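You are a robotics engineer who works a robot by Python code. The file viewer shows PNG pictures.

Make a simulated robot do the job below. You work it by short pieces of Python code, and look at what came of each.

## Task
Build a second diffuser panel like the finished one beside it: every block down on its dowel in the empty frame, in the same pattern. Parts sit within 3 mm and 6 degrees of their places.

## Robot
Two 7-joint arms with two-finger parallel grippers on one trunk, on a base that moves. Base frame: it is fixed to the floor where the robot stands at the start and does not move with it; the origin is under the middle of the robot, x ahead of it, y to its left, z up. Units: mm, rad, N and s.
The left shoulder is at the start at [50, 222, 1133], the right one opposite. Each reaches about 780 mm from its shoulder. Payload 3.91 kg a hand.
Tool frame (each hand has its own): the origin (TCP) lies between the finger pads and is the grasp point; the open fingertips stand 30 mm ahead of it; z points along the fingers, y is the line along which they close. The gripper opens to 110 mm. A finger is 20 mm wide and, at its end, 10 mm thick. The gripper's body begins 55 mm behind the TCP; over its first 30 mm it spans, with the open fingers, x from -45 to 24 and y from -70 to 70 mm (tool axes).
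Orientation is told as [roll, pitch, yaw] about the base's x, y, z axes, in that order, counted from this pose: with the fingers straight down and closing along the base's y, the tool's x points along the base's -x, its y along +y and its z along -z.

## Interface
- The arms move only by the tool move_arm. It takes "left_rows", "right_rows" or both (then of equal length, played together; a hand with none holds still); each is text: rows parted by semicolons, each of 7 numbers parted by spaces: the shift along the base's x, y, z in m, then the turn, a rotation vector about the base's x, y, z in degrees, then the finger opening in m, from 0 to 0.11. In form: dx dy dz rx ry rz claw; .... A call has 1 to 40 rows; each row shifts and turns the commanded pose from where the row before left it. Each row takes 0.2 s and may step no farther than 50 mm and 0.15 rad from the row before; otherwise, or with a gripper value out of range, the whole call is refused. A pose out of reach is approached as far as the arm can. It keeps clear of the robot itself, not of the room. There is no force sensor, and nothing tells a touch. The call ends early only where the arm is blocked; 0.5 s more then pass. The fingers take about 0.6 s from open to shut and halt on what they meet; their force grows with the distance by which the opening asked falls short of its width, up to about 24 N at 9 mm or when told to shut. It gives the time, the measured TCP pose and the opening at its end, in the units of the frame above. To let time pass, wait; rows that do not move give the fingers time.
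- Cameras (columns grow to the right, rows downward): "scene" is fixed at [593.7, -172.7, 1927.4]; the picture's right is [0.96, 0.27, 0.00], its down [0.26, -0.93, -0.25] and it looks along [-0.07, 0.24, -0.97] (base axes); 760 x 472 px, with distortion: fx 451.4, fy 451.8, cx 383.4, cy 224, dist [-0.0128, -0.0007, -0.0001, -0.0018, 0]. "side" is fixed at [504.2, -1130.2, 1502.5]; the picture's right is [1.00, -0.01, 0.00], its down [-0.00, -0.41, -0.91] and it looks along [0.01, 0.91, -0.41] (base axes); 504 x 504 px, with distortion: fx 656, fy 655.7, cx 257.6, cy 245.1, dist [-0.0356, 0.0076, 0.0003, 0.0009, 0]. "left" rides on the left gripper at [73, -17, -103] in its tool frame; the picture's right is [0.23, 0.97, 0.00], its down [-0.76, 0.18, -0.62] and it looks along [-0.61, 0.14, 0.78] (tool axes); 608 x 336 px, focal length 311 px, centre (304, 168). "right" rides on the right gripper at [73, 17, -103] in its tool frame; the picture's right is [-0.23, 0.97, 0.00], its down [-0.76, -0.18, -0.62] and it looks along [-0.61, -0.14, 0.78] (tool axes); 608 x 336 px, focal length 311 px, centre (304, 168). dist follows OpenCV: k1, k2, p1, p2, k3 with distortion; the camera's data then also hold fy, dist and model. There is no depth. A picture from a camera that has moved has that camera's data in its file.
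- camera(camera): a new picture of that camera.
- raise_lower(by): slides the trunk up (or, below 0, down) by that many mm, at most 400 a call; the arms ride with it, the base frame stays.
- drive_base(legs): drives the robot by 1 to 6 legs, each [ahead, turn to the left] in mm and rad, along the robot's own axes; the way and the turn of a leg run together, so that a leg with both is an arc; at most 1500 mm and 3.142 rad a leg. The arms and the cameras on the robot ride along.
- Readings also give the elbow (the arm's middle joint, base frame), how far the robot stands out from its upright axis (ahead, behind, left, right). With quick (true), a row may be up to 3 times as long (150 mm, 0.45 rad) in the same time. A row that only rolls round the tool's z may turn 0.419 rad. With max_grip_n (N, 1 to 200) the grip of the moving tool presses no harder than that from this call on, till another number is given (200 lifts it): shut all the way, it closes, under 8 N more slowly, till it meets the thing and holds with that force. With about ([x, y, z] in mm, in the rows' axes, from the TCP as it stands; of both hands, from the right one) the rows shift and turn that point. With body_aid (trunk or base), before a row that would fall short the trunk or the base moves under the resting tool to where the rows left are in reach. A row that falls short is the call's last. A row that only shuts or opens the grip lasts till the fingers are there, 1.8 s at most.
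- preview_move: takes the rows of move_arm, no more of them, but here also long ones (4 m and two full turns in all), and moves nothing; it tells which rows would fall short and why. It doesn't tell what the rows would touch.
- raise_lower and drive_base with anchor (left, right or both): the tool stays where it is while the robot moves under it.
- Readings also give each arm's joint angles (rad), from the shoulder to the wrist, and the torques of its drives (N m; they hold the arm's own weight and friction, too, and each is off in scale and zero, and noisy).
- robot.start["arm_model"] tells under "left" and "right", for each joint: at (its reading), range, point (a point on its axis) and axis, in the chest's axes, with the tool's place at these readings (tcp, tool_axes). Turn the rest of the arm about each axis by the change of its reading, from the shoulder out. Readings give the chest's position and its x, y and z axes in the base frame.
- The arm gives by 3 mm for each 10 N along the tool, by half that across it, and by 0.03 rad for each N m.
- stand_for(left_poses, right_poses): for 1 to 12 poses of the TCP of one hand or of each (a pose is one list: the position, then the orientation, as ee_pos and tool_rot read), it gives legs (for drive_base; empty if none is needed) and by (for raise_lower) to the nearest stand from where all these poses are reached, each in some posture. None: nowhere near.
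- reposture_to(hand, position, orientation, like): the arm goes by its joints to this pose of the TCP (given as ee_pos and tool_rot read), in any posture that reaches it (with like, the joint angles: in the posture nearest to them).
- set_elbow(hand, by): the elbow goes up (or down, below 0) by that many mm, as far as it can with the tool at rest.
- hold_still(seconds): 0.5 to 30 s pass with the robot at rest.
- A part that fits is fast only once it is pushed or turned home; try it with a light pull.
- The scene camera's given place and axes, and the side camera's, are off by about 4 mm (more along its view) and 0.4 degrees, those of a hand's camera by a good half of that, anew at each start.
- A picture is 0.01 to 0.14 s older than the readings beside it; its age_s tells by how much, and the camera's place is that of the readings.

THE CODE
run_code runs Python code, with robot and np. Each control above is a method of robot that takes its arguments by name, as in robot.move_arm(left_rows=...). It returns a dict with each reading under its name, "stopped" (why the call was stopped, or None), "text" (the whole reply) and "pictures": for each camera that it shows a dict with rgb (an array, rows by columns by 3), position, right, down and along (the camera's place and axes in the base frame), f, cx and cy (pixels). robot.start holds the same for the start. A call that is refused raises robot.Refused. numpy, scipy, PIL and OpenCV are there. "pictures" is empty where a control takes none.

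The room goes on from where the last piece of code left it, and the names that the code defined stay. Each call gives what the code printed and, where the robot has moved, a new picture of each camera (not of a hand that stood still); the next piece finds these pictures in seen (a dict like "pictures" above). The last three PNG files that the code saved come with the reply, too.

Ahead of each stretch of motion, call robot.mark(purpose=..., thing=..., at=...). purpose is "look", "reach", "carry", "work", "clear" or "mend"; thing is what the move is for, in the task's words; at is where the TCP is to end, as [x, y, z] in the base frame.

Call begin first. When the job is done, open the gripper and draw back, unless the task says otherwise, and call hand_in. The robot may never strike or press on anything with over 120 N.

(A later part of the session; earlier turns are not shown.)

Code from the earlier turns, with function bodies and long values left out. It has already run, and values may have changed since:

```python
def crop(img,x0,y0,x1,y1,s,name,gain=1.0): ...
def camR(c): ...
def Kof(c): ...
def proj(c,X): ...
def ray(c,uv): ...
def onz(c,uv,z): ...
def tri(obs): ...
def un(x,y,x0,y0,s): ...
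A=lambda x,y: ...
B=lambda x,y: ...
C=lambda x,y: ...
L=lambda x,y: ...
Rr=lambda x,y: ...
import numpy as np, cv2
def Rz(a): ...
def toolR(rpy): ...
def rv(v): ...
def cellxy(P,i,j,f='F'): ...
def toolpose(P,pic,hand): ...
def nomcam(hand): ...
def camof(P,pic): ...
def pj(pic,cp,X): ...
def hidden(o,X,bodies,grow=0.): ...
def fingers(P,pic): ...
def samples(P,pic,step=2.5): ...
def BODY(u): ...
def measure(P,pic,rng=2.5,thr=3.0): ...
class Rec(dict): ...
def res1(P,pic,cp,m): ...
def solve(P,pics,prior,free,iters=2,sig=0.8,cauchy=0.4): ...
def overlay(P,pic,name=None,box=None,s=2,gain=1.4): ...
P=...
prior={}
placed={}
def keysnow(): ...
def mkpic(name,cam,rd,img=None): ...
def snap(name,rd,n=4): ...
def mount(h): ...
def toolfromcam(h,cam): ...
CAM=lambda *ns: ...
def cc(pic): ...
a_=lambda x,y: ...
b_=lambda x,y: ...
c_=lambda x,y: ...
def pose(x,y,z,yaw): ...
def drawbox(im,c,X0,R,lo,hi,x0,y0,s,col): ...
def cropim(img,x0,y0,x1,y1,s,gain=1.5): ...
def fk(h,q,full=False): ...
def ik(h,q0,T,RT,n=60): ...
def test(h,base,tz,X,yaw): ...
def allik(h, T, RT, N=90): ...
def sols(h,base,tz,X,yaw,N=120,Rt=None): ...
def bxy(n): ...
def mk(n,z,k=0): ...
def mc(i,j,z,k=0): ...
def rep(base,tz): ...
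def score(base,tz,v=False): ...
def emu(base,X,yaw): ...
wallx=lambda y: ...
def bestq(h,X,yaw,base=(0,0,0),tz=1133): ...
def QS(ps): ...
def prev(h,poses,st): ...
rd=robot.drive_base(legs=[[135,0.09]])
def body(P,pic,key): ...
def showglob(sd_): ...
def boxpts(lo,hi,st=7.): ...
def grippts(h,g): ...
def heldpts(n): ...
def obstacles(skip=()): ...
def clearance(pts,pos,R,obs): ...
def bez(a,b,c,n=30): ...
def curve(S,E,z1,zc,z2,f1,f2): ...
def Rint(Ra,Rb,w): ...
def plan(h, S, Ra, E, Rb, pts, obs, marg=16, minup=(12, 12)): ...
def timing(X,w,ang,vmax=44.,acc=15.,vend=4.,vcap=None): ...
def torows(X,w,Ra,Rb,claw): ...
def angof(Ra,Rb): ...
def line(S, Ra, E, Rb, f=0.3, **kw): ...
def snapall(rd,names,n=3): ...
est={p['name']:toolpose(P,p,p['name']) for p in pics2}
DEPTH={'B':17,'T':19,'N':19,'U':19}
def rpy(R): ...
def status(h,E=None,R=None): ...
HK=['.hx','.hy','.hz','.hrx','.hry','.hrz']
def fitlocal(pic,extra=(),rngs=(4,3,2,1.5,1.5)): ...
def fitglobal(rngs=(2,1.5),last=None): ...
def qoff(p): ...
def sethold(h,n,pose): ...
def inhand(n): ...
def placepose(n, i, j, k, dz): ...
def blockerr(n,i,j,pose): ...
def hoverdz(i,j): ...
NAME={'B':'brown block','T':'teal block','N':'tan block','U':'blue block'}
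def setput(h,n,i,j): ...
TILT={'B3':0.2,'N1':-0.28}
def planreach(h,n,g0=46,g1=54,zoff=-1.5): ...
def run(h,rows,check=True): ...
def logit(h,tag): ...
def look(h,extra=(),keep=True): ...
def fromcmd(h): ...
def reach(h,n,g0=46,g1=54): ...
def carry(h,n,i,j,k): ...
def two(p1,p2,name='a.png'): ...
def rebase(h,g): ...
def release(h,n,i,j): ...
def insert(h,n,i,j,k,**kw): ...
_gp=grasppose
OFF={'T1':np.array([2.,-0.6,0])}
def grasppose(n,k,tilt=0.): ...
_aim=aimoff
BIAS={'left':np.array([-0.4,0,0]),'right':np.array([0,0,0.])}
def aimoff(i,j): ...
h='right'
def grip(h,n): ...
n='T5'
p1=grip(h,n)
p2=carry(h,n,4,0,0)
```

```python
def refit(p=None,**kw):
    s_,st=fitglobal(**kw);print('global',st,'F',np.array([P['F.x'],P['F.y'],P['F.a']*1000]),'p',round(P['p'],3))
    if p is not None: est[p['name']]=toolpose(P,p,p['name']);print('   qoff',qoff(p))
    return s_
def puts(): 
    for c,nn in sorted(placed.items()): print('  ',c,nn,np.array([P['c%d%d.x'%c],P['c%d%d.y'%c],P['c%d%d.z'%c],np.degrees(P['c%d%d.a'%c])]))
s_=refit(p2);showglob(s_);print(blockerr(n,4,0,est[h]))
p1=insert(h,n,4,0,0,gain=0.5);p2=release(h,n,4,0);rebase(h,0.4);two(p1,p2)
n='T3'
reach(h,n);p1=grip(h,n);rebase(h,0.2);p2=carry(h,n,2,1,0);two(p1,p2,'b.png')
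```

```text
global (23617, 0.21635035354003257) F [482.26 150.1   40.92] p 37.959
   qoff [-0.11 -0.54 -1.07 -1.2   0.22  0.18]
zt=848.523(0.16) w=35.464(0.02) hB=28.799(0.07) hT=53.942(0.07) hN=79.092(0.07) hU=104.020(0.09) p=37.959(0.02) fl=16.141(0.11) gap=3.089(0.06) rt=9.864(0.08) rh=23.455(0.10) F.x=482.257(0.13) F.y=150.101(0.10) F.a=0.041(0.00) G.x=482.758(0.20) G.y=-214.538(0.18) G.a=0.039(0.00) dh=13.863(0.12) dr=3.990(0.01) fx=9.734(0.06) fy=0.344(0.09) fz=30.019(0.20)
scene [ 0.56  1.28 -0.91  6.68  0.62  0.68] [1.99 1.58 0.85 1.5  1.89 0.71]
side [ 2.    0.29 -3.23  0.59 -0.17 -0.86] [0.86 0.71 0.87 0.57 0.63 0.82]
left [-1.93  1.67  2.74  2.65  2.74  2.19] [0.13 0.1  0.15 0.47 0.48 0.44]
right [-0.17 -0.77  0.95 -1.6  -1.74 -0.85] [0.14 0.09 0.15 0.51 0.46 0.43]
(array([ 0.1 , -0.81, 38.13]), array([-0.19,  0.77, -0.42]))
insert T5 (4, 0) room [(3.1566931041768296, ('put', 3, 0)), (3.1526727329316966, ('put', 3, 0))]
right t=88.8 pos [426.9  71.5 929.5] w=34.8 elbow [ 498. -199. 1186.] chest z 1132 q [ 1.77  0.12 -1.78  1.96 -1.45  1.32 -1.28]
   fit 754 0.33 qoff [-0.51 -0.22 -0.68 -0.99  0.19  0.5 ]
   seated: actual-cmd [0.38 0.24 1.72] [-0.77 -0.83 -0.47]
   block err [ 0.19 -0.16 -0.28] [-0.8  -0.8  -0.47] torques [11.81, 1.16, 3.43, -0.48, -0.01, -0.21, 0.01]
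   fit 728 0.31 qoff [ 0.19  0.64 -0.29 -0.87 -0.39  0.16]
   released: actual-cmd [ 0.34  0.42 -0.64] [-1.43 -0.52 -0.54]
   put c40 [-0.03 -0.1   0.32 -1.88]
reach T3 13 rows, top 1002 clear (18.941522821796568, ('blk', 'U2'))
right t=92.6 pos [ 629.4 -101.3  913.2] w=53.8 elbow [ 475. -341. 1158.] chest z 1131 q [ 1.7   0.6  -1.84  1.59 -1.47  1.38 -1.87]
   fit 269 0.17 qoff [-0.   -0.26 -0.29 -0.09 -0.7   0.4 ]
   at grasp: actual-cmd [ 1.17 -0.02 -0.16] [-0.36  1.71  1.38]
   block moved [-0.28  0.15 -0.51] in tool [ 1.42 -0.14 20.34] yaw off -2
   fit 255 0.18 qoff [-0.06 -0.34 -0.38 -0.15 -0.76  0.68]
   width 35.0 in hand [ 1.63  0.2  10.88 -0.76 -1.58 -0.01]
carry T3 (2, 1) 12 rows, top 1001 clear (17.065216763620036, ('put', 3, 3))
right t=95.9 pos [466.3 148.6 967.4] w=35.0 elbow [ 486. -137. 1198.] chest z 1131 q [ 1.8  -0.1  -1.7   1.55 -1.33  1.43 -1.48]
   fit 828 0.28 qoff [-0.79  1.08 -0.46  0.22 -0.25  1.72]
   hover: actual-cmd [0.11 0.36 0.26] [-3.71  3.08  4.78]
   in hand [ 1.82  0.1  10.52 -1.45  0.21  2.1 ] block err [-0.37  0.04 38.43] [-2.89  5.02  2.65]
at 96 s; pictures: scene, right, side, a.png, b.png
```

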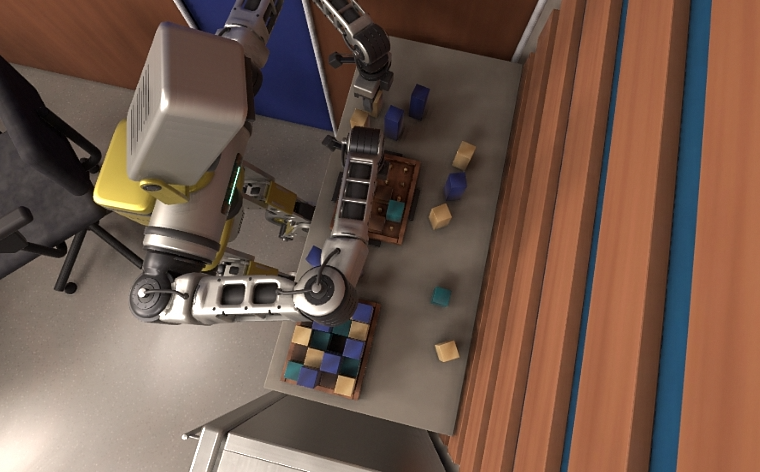

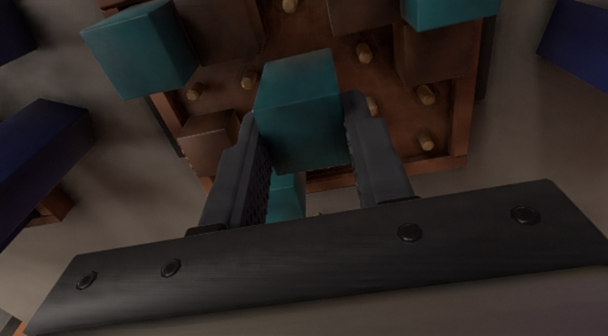

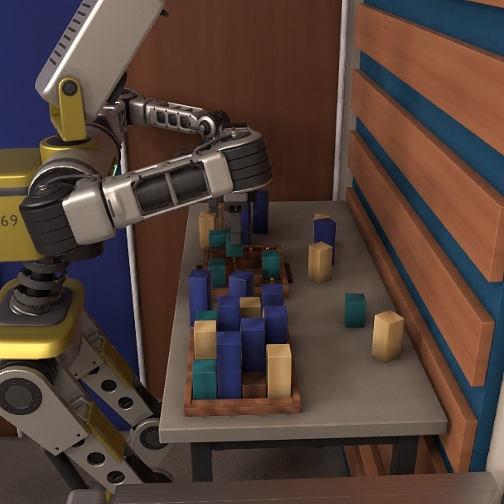

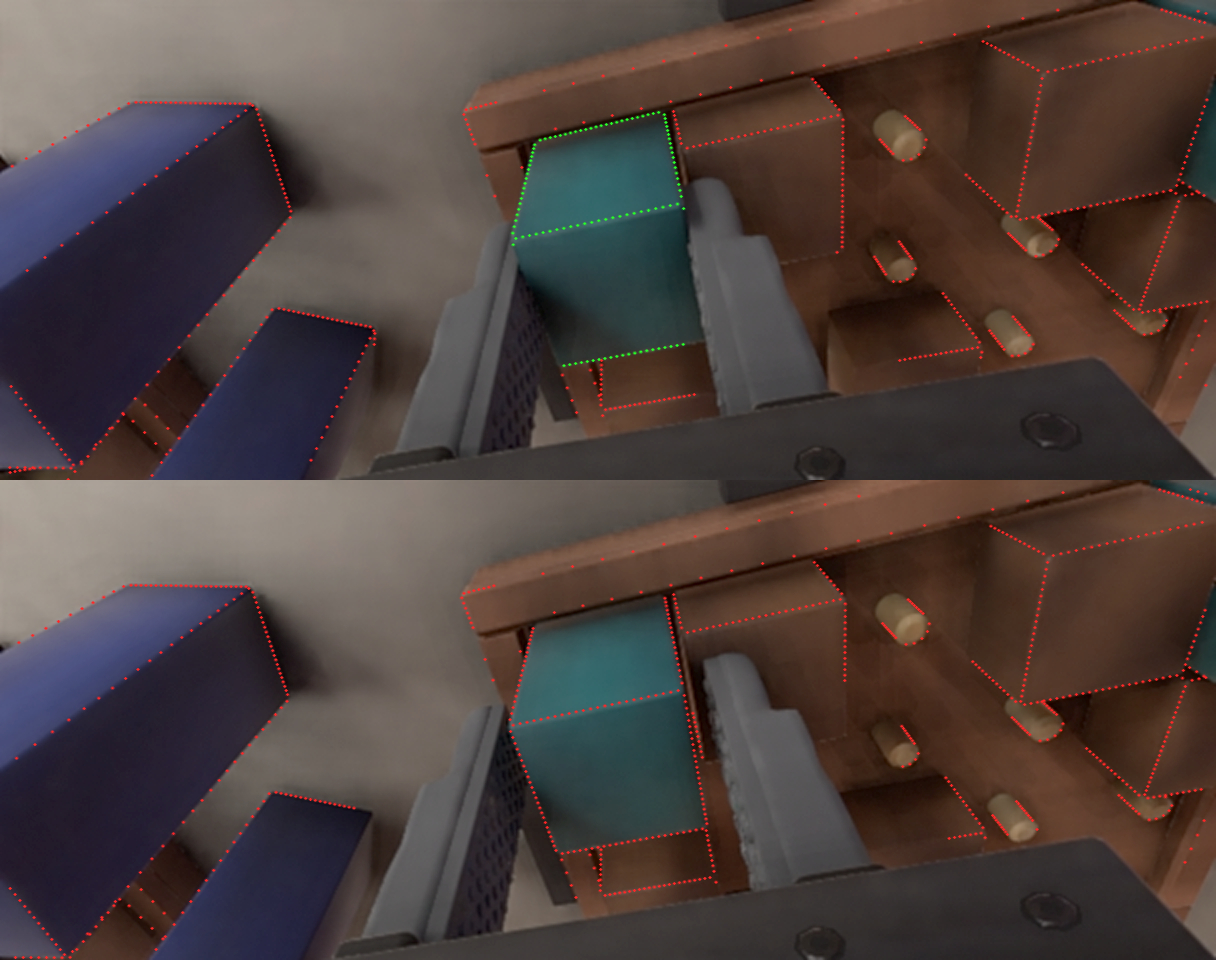

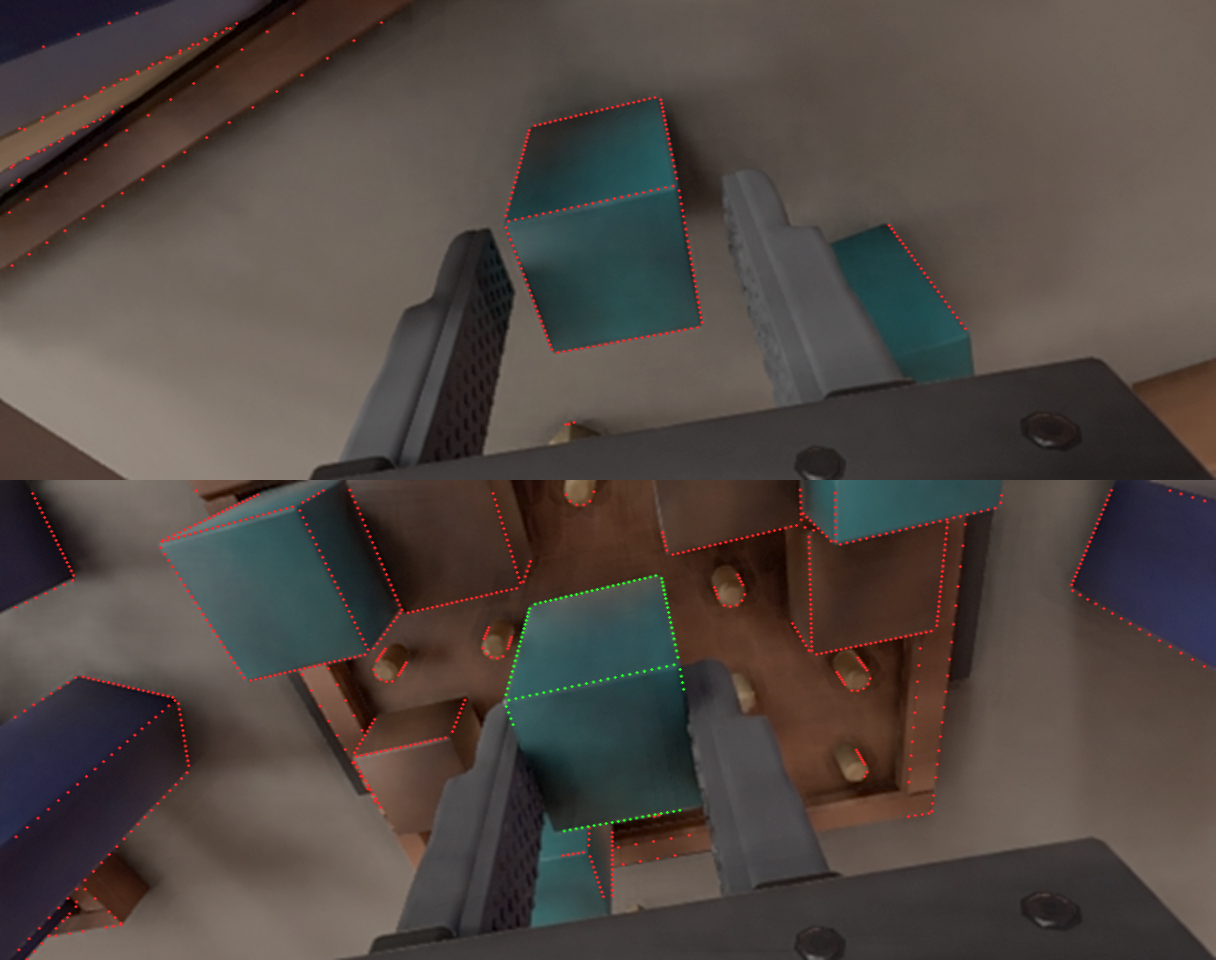

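```python
p1=insert(h,n,2,1,0,gain=0.5);p2=release(h,n,2,1);rebase(h,0.4);two(p1,p2)
n='T2'
reach(h,n);p1=grip(h,n);rebase(h,0.2);p2=carry(h,n,1,2,0);two(p1,p2,'b.png')
```

```text
insert T3 (2, 1) room [(9.337453229166549, ('put', 2, 2)), (10.622803077772339, ('put', 2, 2))]
right t=97.6 pos [466.3 149.6 927.6] w=35.0 elbow [ 488. -134. 1176.] chest z 1131 q [ 1.74 -0.11 -1.77  1.56 -1.4   1.36 -1.46]
   fit 833 0.29 qoff [-0.89 -0.38  1.19 -0.67  1.03 -0.38]
   seated: actual-cmd [-0.   -0.18  2.06] [-0.82 -1.11  2.64]
   block err [ 0.21 -0.23  0.06] [-0.86 -1.08  2.64] torques [12.12, 1.77, 3.54, -0.09, 0.19, -0.29, 0.14]
   fit 834 0.29 qoff [-0.64 -0.03  0.4  -0.23  0.41 -0.32]
   released: actual-cmd [-0.28 -0.47 -1.06] [-1.38 -1.75  3.19]
   put c21 [ 0.18 -0.16  0.43  0.32]
reach T2 14 rows, top 982 clear (21.87250114167441, ('put', 2, 1))
right t=101.5 pos [695.2 -50.6 913.1] w=53.8 elbow [ 502. -260. 1146.] chest z 1134 q [ 1.62  0.32 -1.78  1.14 -1.44  1.41 -2.23]
   fit 217 0.16 qoff [-0.06 -0.06 -0.24 -0.12  0.23  0.24]
   at grasp: actual-cmd [-0.33 -0.34 -0.6 ] [ 1.39 -1.76 -2.26]
   block moved [ 0.12  0.13 -0.38] in tool [-0.4   0.46 19.9 ] yaw off 2
   fit 176 0.12 qoff [-0.08 -0.02 -0.03  0.11 -0.09  0.18]
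   width 34.9 in hand [-0.41  0.22 10.63  0.4   1.02 -0.83]
carry T2 (1, 2) 13 rows, top 1026 clear (38.1078462603656, ('put', 2, 1))
right t=105.5 pos [499.3 189.5 993.2] w=34.9 elbow [ 473.  -96. 1202.] chest z 1132 q [ 1.83 -0.24 -1.69  1.25 -1.28  1.49 -1.63]
   fit 714 0.28 qoff [-0.49  0.47  0.05 -0.59  0.12 -1.23]
   hover: actual-cmd [-1.07  1.37  1.07] [-0.57 -0.92 -8.35]
   in hand [-0.2   0.06 10.46 -1.13  1.99 -0.06] block err [-1.27  1.24 64.18] [ 0.92  0.08 -9.12]
at 106 s; pictures: scene, right, side, a.png, b.png
```

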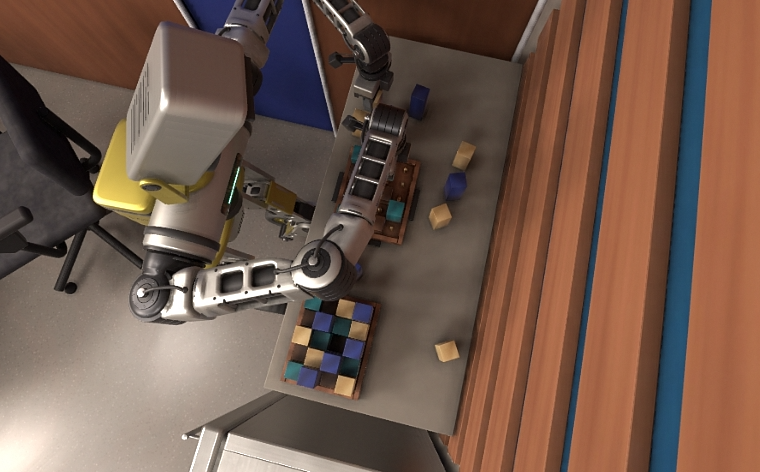

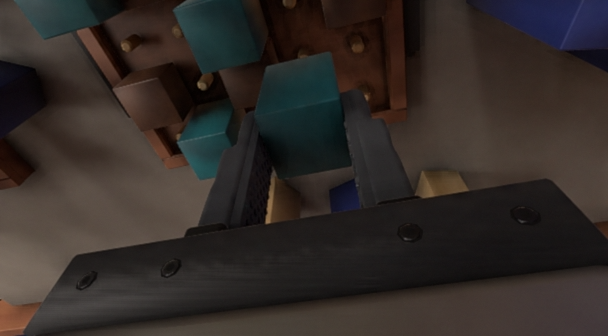

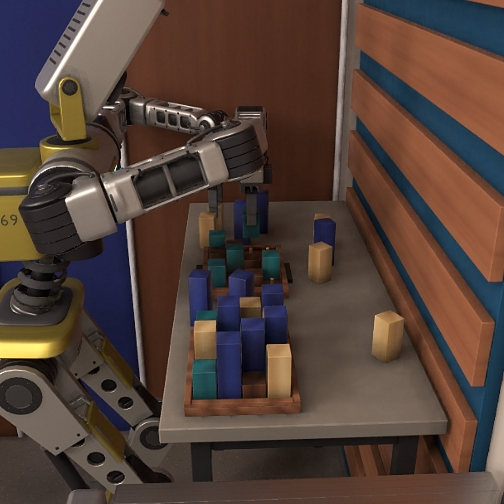

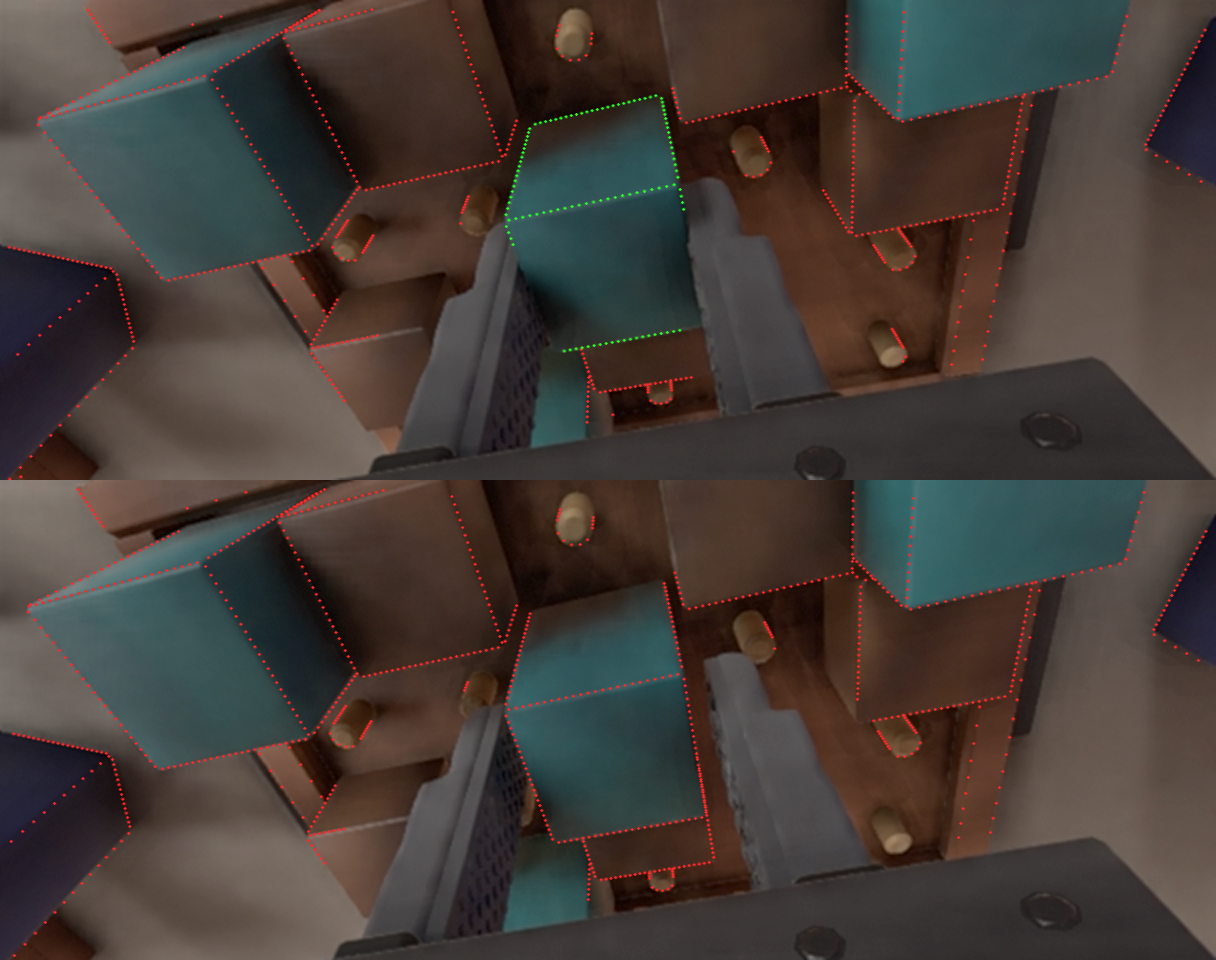

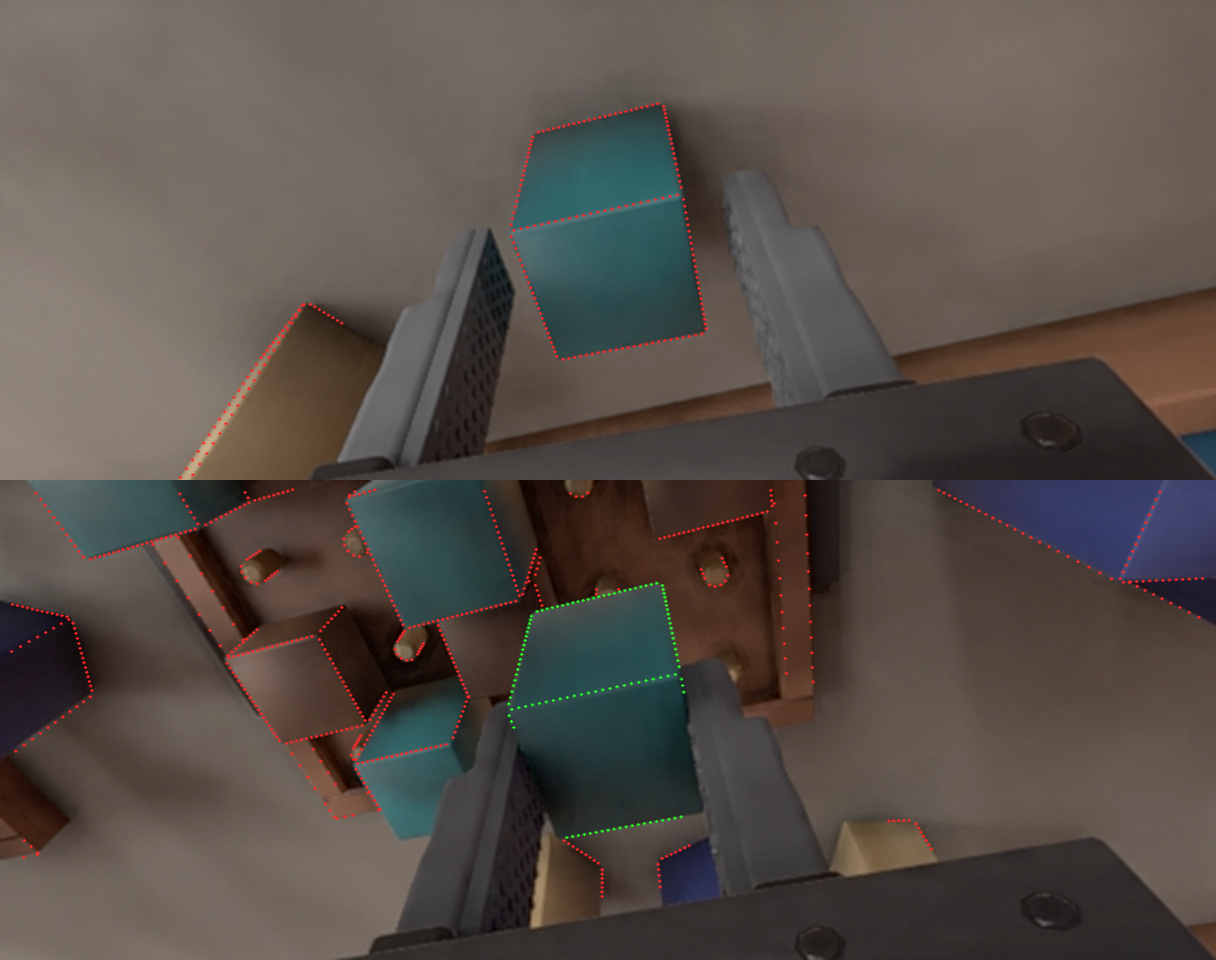

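```python
def insert(h,n,i,j,k,press=2.0,gain=0.55):
    E,Rb=placepose(n,i,j,k,-2.5)
    c=[clearance(grippts(h,g),E,Rb,obstacles()) for g in(35.5,46)];print('insert',n,(i,j),'room',c)
    assert c[0][0]>1.5 and c[1][0]>1.5
    e,r=blockerr(n,i,j,est[h]);assert np.abs(e[:2]).max()<3 and np.abs(r).max()<30
    # blend at the block's foot
    rebase(h,gain)
    E,Rb=placepose(n,i,j,k,-press);E=E+aimoff(i,j);S_,Ra=fromcmd(h)
    L_=S_[2]-E[2]
    X,w=line(S_,Ra,E,Rb,min(0.5,5/L_))
    hz=X[:,2]-E[2]-press
    vcap=np.full(len(X),18.)
    for (a,b),nn in placed.items():
        if abs(a-i)+abs(b-j)==1: vcap[(hz>P['h'+nn[0]]-3)&(hz<P['h'+nn[0]]+5)]=9
    vcap[(hz<P['dh']+5)|(S_[2]-X[:,2]<12)]=6.
    X,w=timing(X,w,angof(Ra,Rb),vend=3,vcap=vcap,acc=8)
    robot.mark(purpose='carry',thing=NAME[n[0]]+' onto its dowel',at=list(map(float,E)))
    run(h,torows(X,w,Ra,Rb,0));status(h)
    old=inhand(n);sv={s:(P[n+s],prior[n+s]) for s in HK}
    for s,sd in zip(HK,[1,.3,2,.003,.01,.004]): prior[n+s]=(P[n+s],sd)
    p=look(h,[n+s for s in HK]);logit(h,'seated');e,r=blockerr(n,i,j,est[h]);print('   block err',e,r,'slip',inhand(n)-old,'torques',rd[h+'_joint torques'])
    for s in HK: prior[n+s]=sv[s][1]
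    assert abs(e[2])<1.0 and np.abs(e[:2]).max()<2.5
    return p
p1=insert(h,n,1,2,0);p2=release(h,n,1,2);rebase(h,0.4);two(p1,p2)
refit();puts()
n='N1';print(bxy(n),np.degrees(P[n+'.a']))
for t in(-0.28,-0.35):
  for off in(0,-3):
    E,Rb=_gp(n,-1,t);E=E-Rb[:,0]*off;print(t,off,E,clearance(grippts(h,52),E,Rb,obstacles([('blk',n)])),prev(h,[(E+[0,0,60],Rb),(E,Rb)],fromcmd(h))[:200])
E,Rb=_gp(n,0,0);print('k0',clearance(grippts(h,52),E,Rb,obstacles([('blk',n)])),prev(h,[(E+[0,0,60],Rb),(E,Rb)],fromcmd(h))[:300])
```

```text
insert T2 (1, 2) room [(3.0400665745297513, ('put', 2, 2)), (3.03471463272364, ('put', 2, 2))]
right t=107.8 pos [499.9 187.8 929.3] w=34.9 elbow [ 478.  -97. 1166.] chest z 1132 q [ 1.71 -0.24 -1.78  1.26 -1.36  1.38 -1.62]
   fit 688 0.29 qoff [-0.79  0.62 -0.45 -0.08 -1.07 -0.98]
   seated: actual-cmd [-0.02 -0.28  1.89] [ 1.9  -0.77  1.39]
   block err [0.06 0.06 0.16] [ 1.7  -3.92  1.44] slip [ 0.13  0.13 -0.27  0.17 -3.07 -0.05] torques [11.82, 1.84, 3.45, -0.9, 0.05, -0.31, 0.04]
   fit 700 0.31 qoff [-0.37  0.43 -0.06  1.06 -0.63 -0.27]
   released: actual-cmd [ 0.07 -0.17 -0.55] [1.28 0.23 1.72]
   put c12 [-0.17 -0.    0.1   2.28]
global (30662, 0.2268735772897318) F [482.48 150.06  41.63] p 37.965
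   (0, 0) T1 [-0.34 -0.47 -0.1   0.14]
   (0, 1) B3 [ 0.58 -0.39 -0.09 -0.26]
   (1, 0) B4 [0.55 0.35 0.09 0.04]
   (1, 2) T2 [-0.06 -0.05  0.07  0.07]
   (2, 1) T3 [ 0.38 -0.24  0.24 -0.03]
   (2, 2) B5 [ 0.39  0.3   0.15 -0.32]
   (3, 0) B1 [-0.2  -0.32 -0.09 -0.3 ]
   (3, 3) T4 [-0.47 -0.1  -0.14 -0.17]
   (4, 0) T5 [-0.01 -0.18  0.01 -0.16]
   (4, 2) B2 [ 0.5  -0.03 -0.16  0.28]
(736.1015822129992, -163.25741720525943) 31.929508686346892
-0.28 0 [ 733.11 -158.45  937.77] (12.947416923386186, 'wall') every row is in reach
-0.28 -3 [ 731.58 -156.    936.94] (14.380982044180087, 'wall') every row is in reach
-0.35 0 [ 732.38 -157.29  937.33] (15.704157471541407, 'wall') every row is in reach
-0.35 -3 [ 730.89 -154.9   936.3 ] (17.105379402016638, 'wall') every row is in reach
k0 (11.786983313163887, 'wall') right hand would fall short: row 1, 2 (row 1: joint 7 at its end (1 is at the shoulder); short by 22.0 mm and 0.035 rad; another posture of the arm reaches the last pose; with body_aid the robot looks for a place from which the rows are in reach)
at 108 s; pictures: scene, right, side, a.png
```

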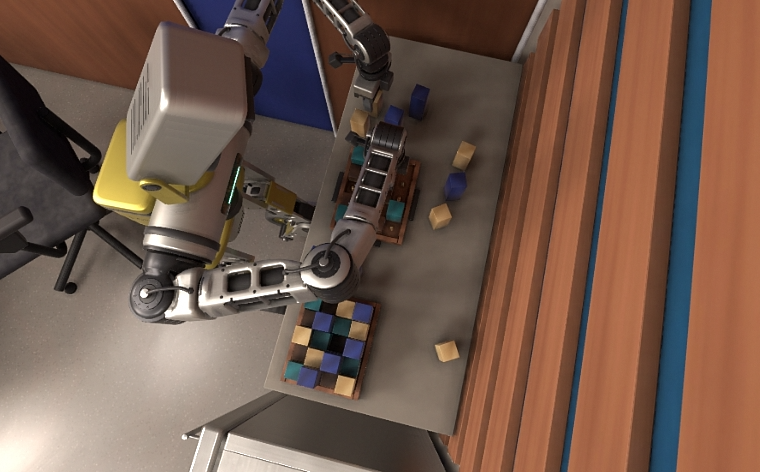

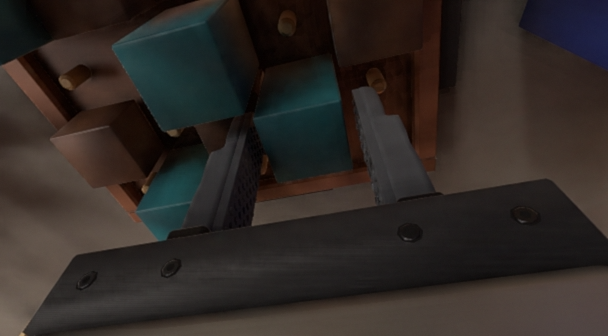

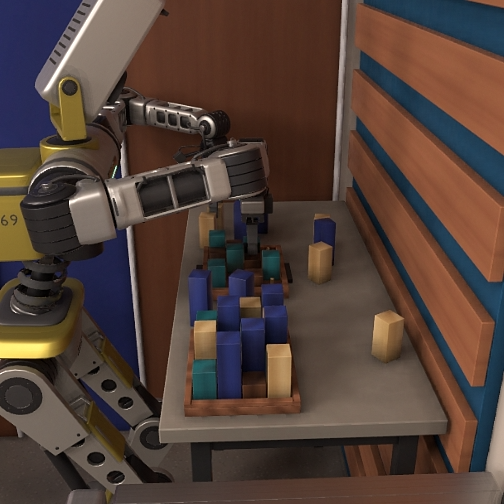

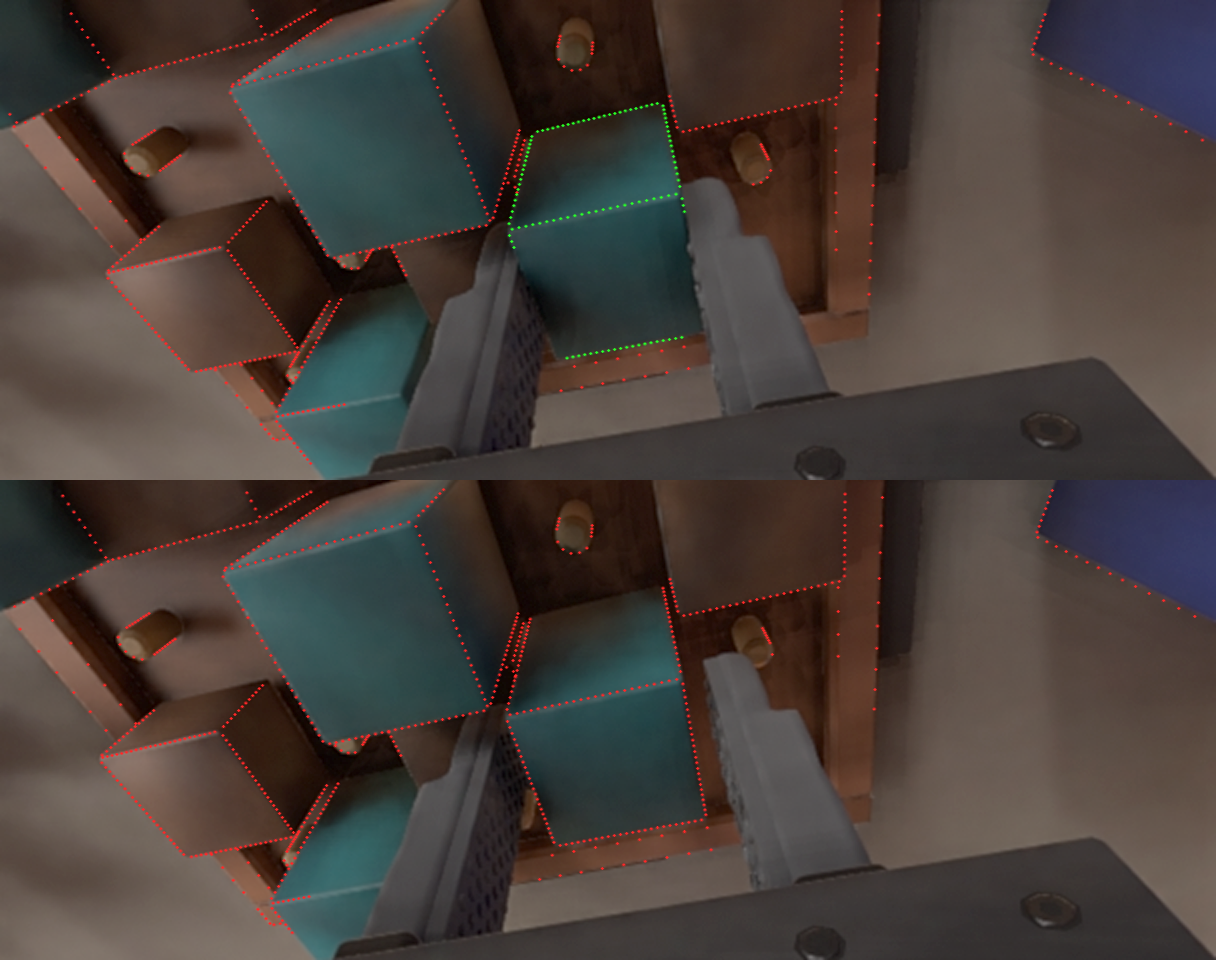

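```python
TILT['N1']=-0.3
reach(h,n,46,52);p1=grip(h,n);rebase(h,0.15);p2=carry(h,n,4,3,-1);two(p1,p2,'b.png')
```

```text
reach N1 17 rows, top 988 clear (19.728451604077744, ('blk', 'N1'))
right t=112.2 pos [ 733.9 -158.7  937.7] w=52.0 elbow [ 486. -291. 1187.] chest z 1132 q [ 1.79  0.43 -2.02  1.19 -1.54  1.39 -1.31]
   fit 165 0.25 qoff [-0.04  0.32  0.07 -0.05  0.42  0.12]
   at grasp: actual-cmd [0.66 0.06 0.19] [1.54 0.75 6.81]
   block moved [  0.28  -1.31 -17.41] in tool [-0.89 -1.1  20.97] yaw off -24
   fit 123 0.31 qoff [ 0.06  0.02 -0.08  0.09 -0.11  0.03]
   width 35.4 in hand [ -3.56   0.15  11.82   0.09 297.5    0.06]
carry N1 (4, 3) 13 rows, top 1051 clear (23.94847951126758, 'wall')
right t=115.8 pos [ 541.    82.2 1018.6] w=35.4 elbow [ 472. -142. 1248.] chest z 1133 q [ 1.98 -0.09 -1.87  1.32 -1.14  1.66 -0.21]
   fit 498 0.25 qoff [ 0.61  1.49 -0.38  1.16 -1.03  0.41]
   hover: actual-cmd [-0.14  0.82  1.11] [4.21 2.18 0.05]
   in hand [ -3.54  -0.05  11.5    0.13 301.85  -0.05] block err [-0.56  1.64 64.32] [-2.06  8.64  0.14]
at 116 s; pictures: scene, right, side, b.png
```

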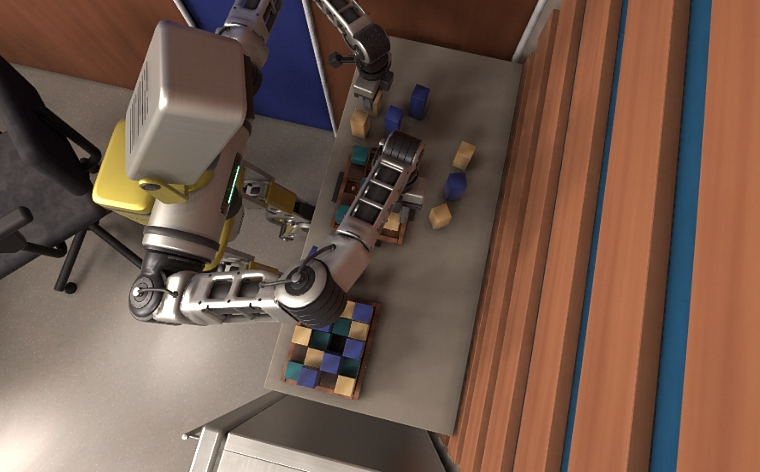

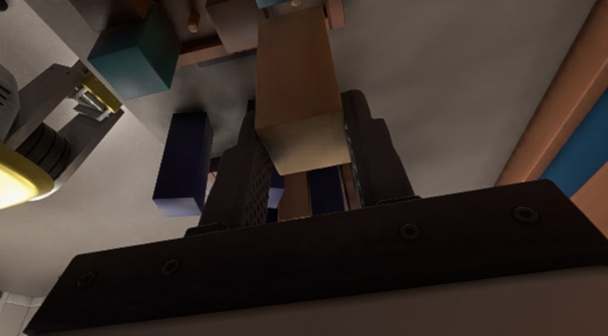

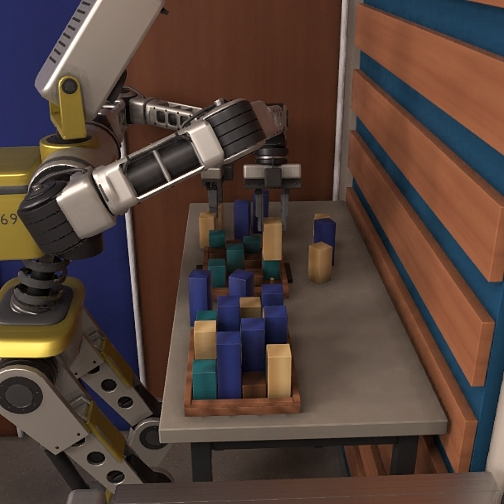

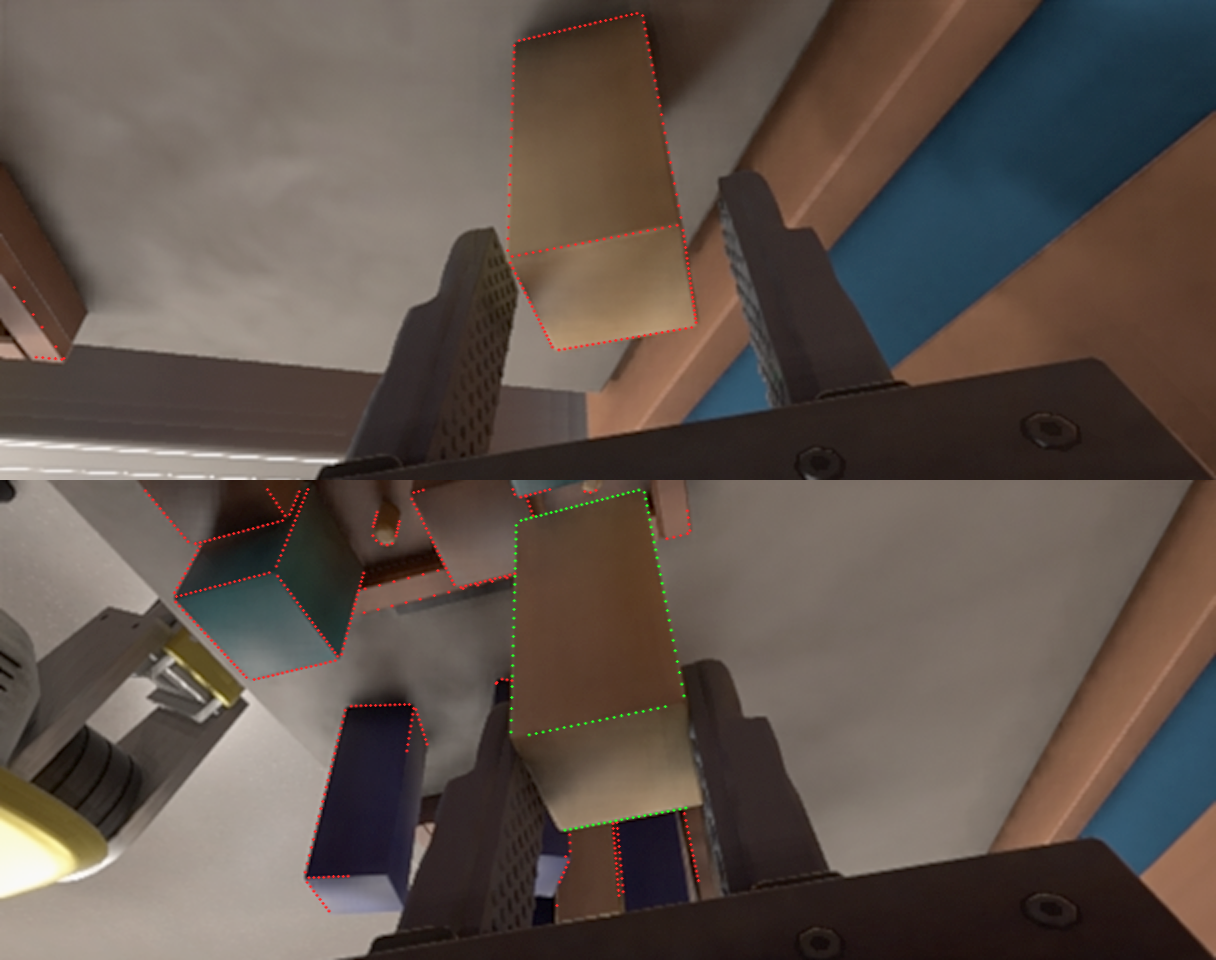

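```python
p1=insert(h,n,4,3,-1,gain=0.7);p2=release(h,n,4,3);rebase(h,0.3);two(p1,p2)
for m in('U1','U2'):
  for k in(0,-1):
    E,Rb=_gp(m,k,0);print(m,k,clearance(grippts(h,54),E,Rb,obstacles([('blk',m)])),prev(h,[(est[h][0]+[0,0,50],est[h][1]),(E+[0,0,60],Rb),(E,Rb)],fromcmd(h))[:200])
```

```text
insert N1 (4, 3) room [(12.743061005877067, ('put', 3, 3)), (13.663993333026692, ('put', 3, 3))]
right t=118.0 pos [542.2  81.2 953.3] w=35.4 elbow [ 484. -133. 1213.] chest z 1134 q [ 1.87 -0.11 -1.94  1.34 -1.22  1.56 -0.18]
   fit 597 0.33 qoff [ 0.44  1.87 -0.73 -1.71 -1.34  2.05]
   seated: actual-cmd [0.01 0.19 1.54] [-0.36 -0.91  1.02]
   block err [ 0.67  0.83 -0.03] [1.5  4.41 1.  ] slip [ 0.39  0.17 -0.57 -0.6   4.81  0.12] torques [12.58, 2.54, 2.96, -1.39, -0.42, -0.44, 0.09]
   fit 634 0.37 qoff [ 0.3   2.02 -0.09 -1.95 -1.05  2.08]
   released: actual-cmd [ 0.48  0.11 -1.24] [-0.63  0.2   1.69]
   put c43 [ 0.32  0.73  0.04 -0.76]
U1 0 (41.1229099345654, ('ref', 0, 0)) every row is in reach
U1 -1 (17.11255966995846, ('blk', 'U2')) every row is in reach
U2 0 (33.78314376354734, ('ref', 0, 2)) every row is in reach
U2 -1 (18.395554546923204, ('blk', 'U1')) every row is in reach
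at 119 s; pictures: scene, right, side, a.png
```

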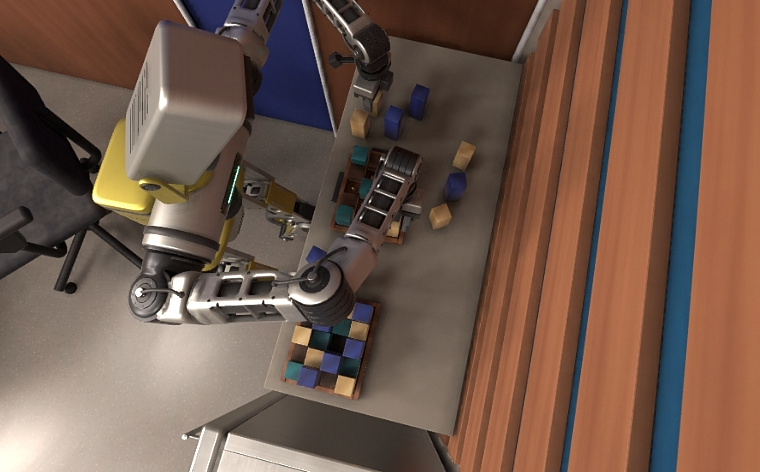

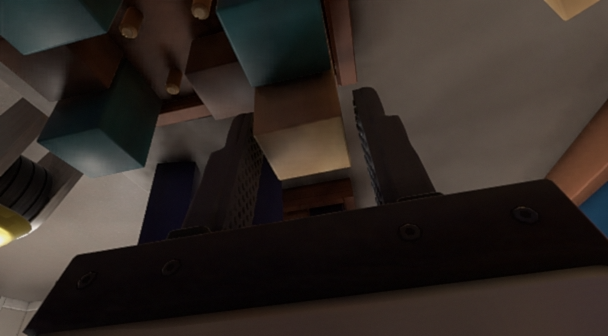

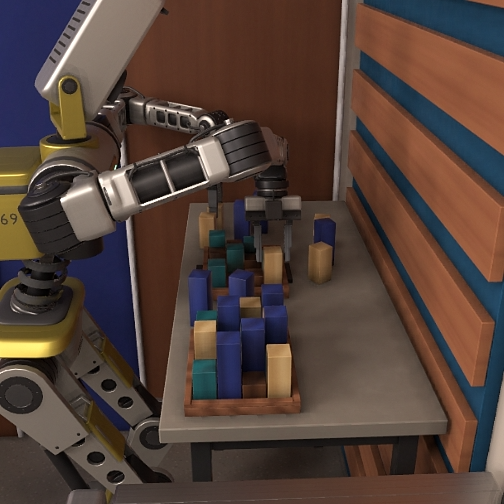

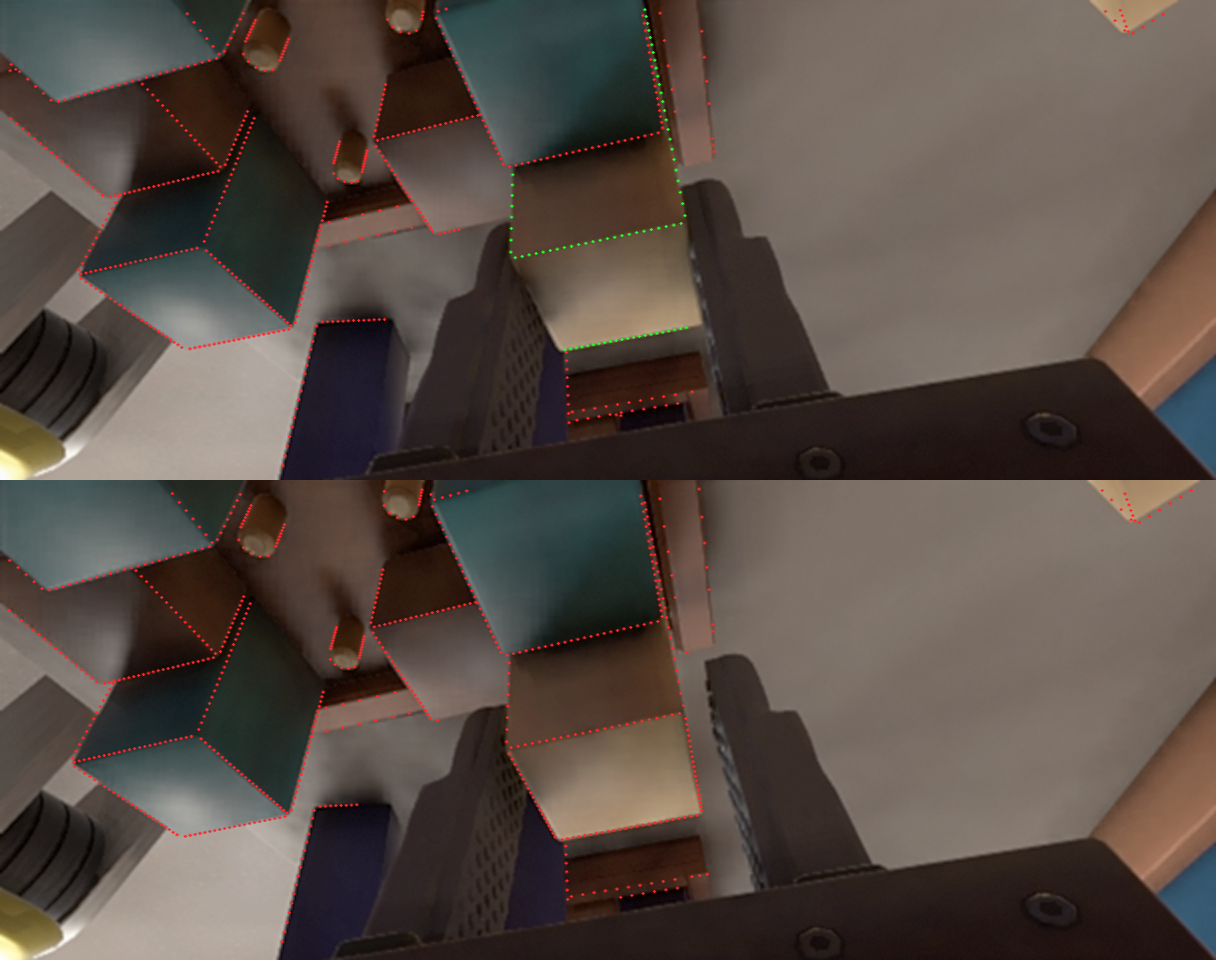

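```python
reach('right','U1')
refit();puts()
h='left';n='N2'
p1=grip(h,n);rebase(h,0.25);p2=carry(h,n,0,2,0);two(p1,p2,'b.png')
```

```text
reach U1 16 rows, top 1014 clear (25.885417025623376, ('blk', 'U1'))
right t=122.6 pos [406.1 -48.7 963.3] w=54.0 elbow [ 474. -324. 1203.] chest z 1132 q [ 1.86  0.55 -1.74  2.37 -1.4   1.38 -1.07]
global (32802, 0.2330481489945816) F [482.25 149.93  41.28] p 37.976
   (0, 0) T1 [-0.35 -0.48 -0.09  0.13]
   (0, 1) B3 [ 0.61 -0.38 -0.12 -0.26]
   (1, 0) B4 [0.53 0.35 0.11 0.02]
   (1, 2) T2 [-0.03 -0.08  0.09  0.06]
   (2, 1) T3 [ 0.46 -0.34  0.11 -0.05]
   (2, 2) B5 [ 0.38  0.29  0.17 -0.36]
   (3, 0) B1 [-0.2  -0.31 -0.07 -0.3 ]
   (3, 3) T4 [-0.25 -0.21 -0.33  0.16]
   (4, 0) T5 [-0.03 -0.26 -0.   -0.17]
   (4, 2) B2 [ 0.47 -0.01 -0.1   0.29]
   (4, 3) N1 [ 0.5   0.67  0.06 -0.12]
   fit 501 0.2 qoff [-0.48 -0.01  0.25  1.45  1.71  1.39]
   at grasp: actual-cmd [-0.06 -0.85  1.1 ] [-0.69  3.01  0.34]
   block moved [-0.03  0.08 -0.82] in tool [ 0.11  0.71 21.45] yaw off -4
   fit 473 0.22 qoff [-0.43 -0.02  0.21  1.56  1.5   1.31]
   width 35.0 in hand [ 0.14 -0.16 11.97 -2.26 -3.63  0.29]
carry N2 (0, 2) 11 rows, top 1062 clear (17.140956057770886, ('blk', 'U3'))
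left t=125.7 pos [ 499.8  226.9 1021.2] w=35.0 elbow [ 332.  458. 1228.] chest z 1134 q [ 2.06  0.86 -1.88  2.03 -1.25  1.5  -2.08]
   fit 983 0.24 qoff [-0.81 -0.39 -0.59 -0.92  1.49 -1.18]
   hover: actual-cmd [ 0.53 -0.43  1.94] [-0.2   0.99  0.85]
   in hand [ 0.17 -0.15 11.86 -2.1  -2.98  0.26] block err [ 0.36 -0.45 65.01] [-0.32  1.65  0.88]
at 126 s; pictures: scene, right, left, side, b.png
```

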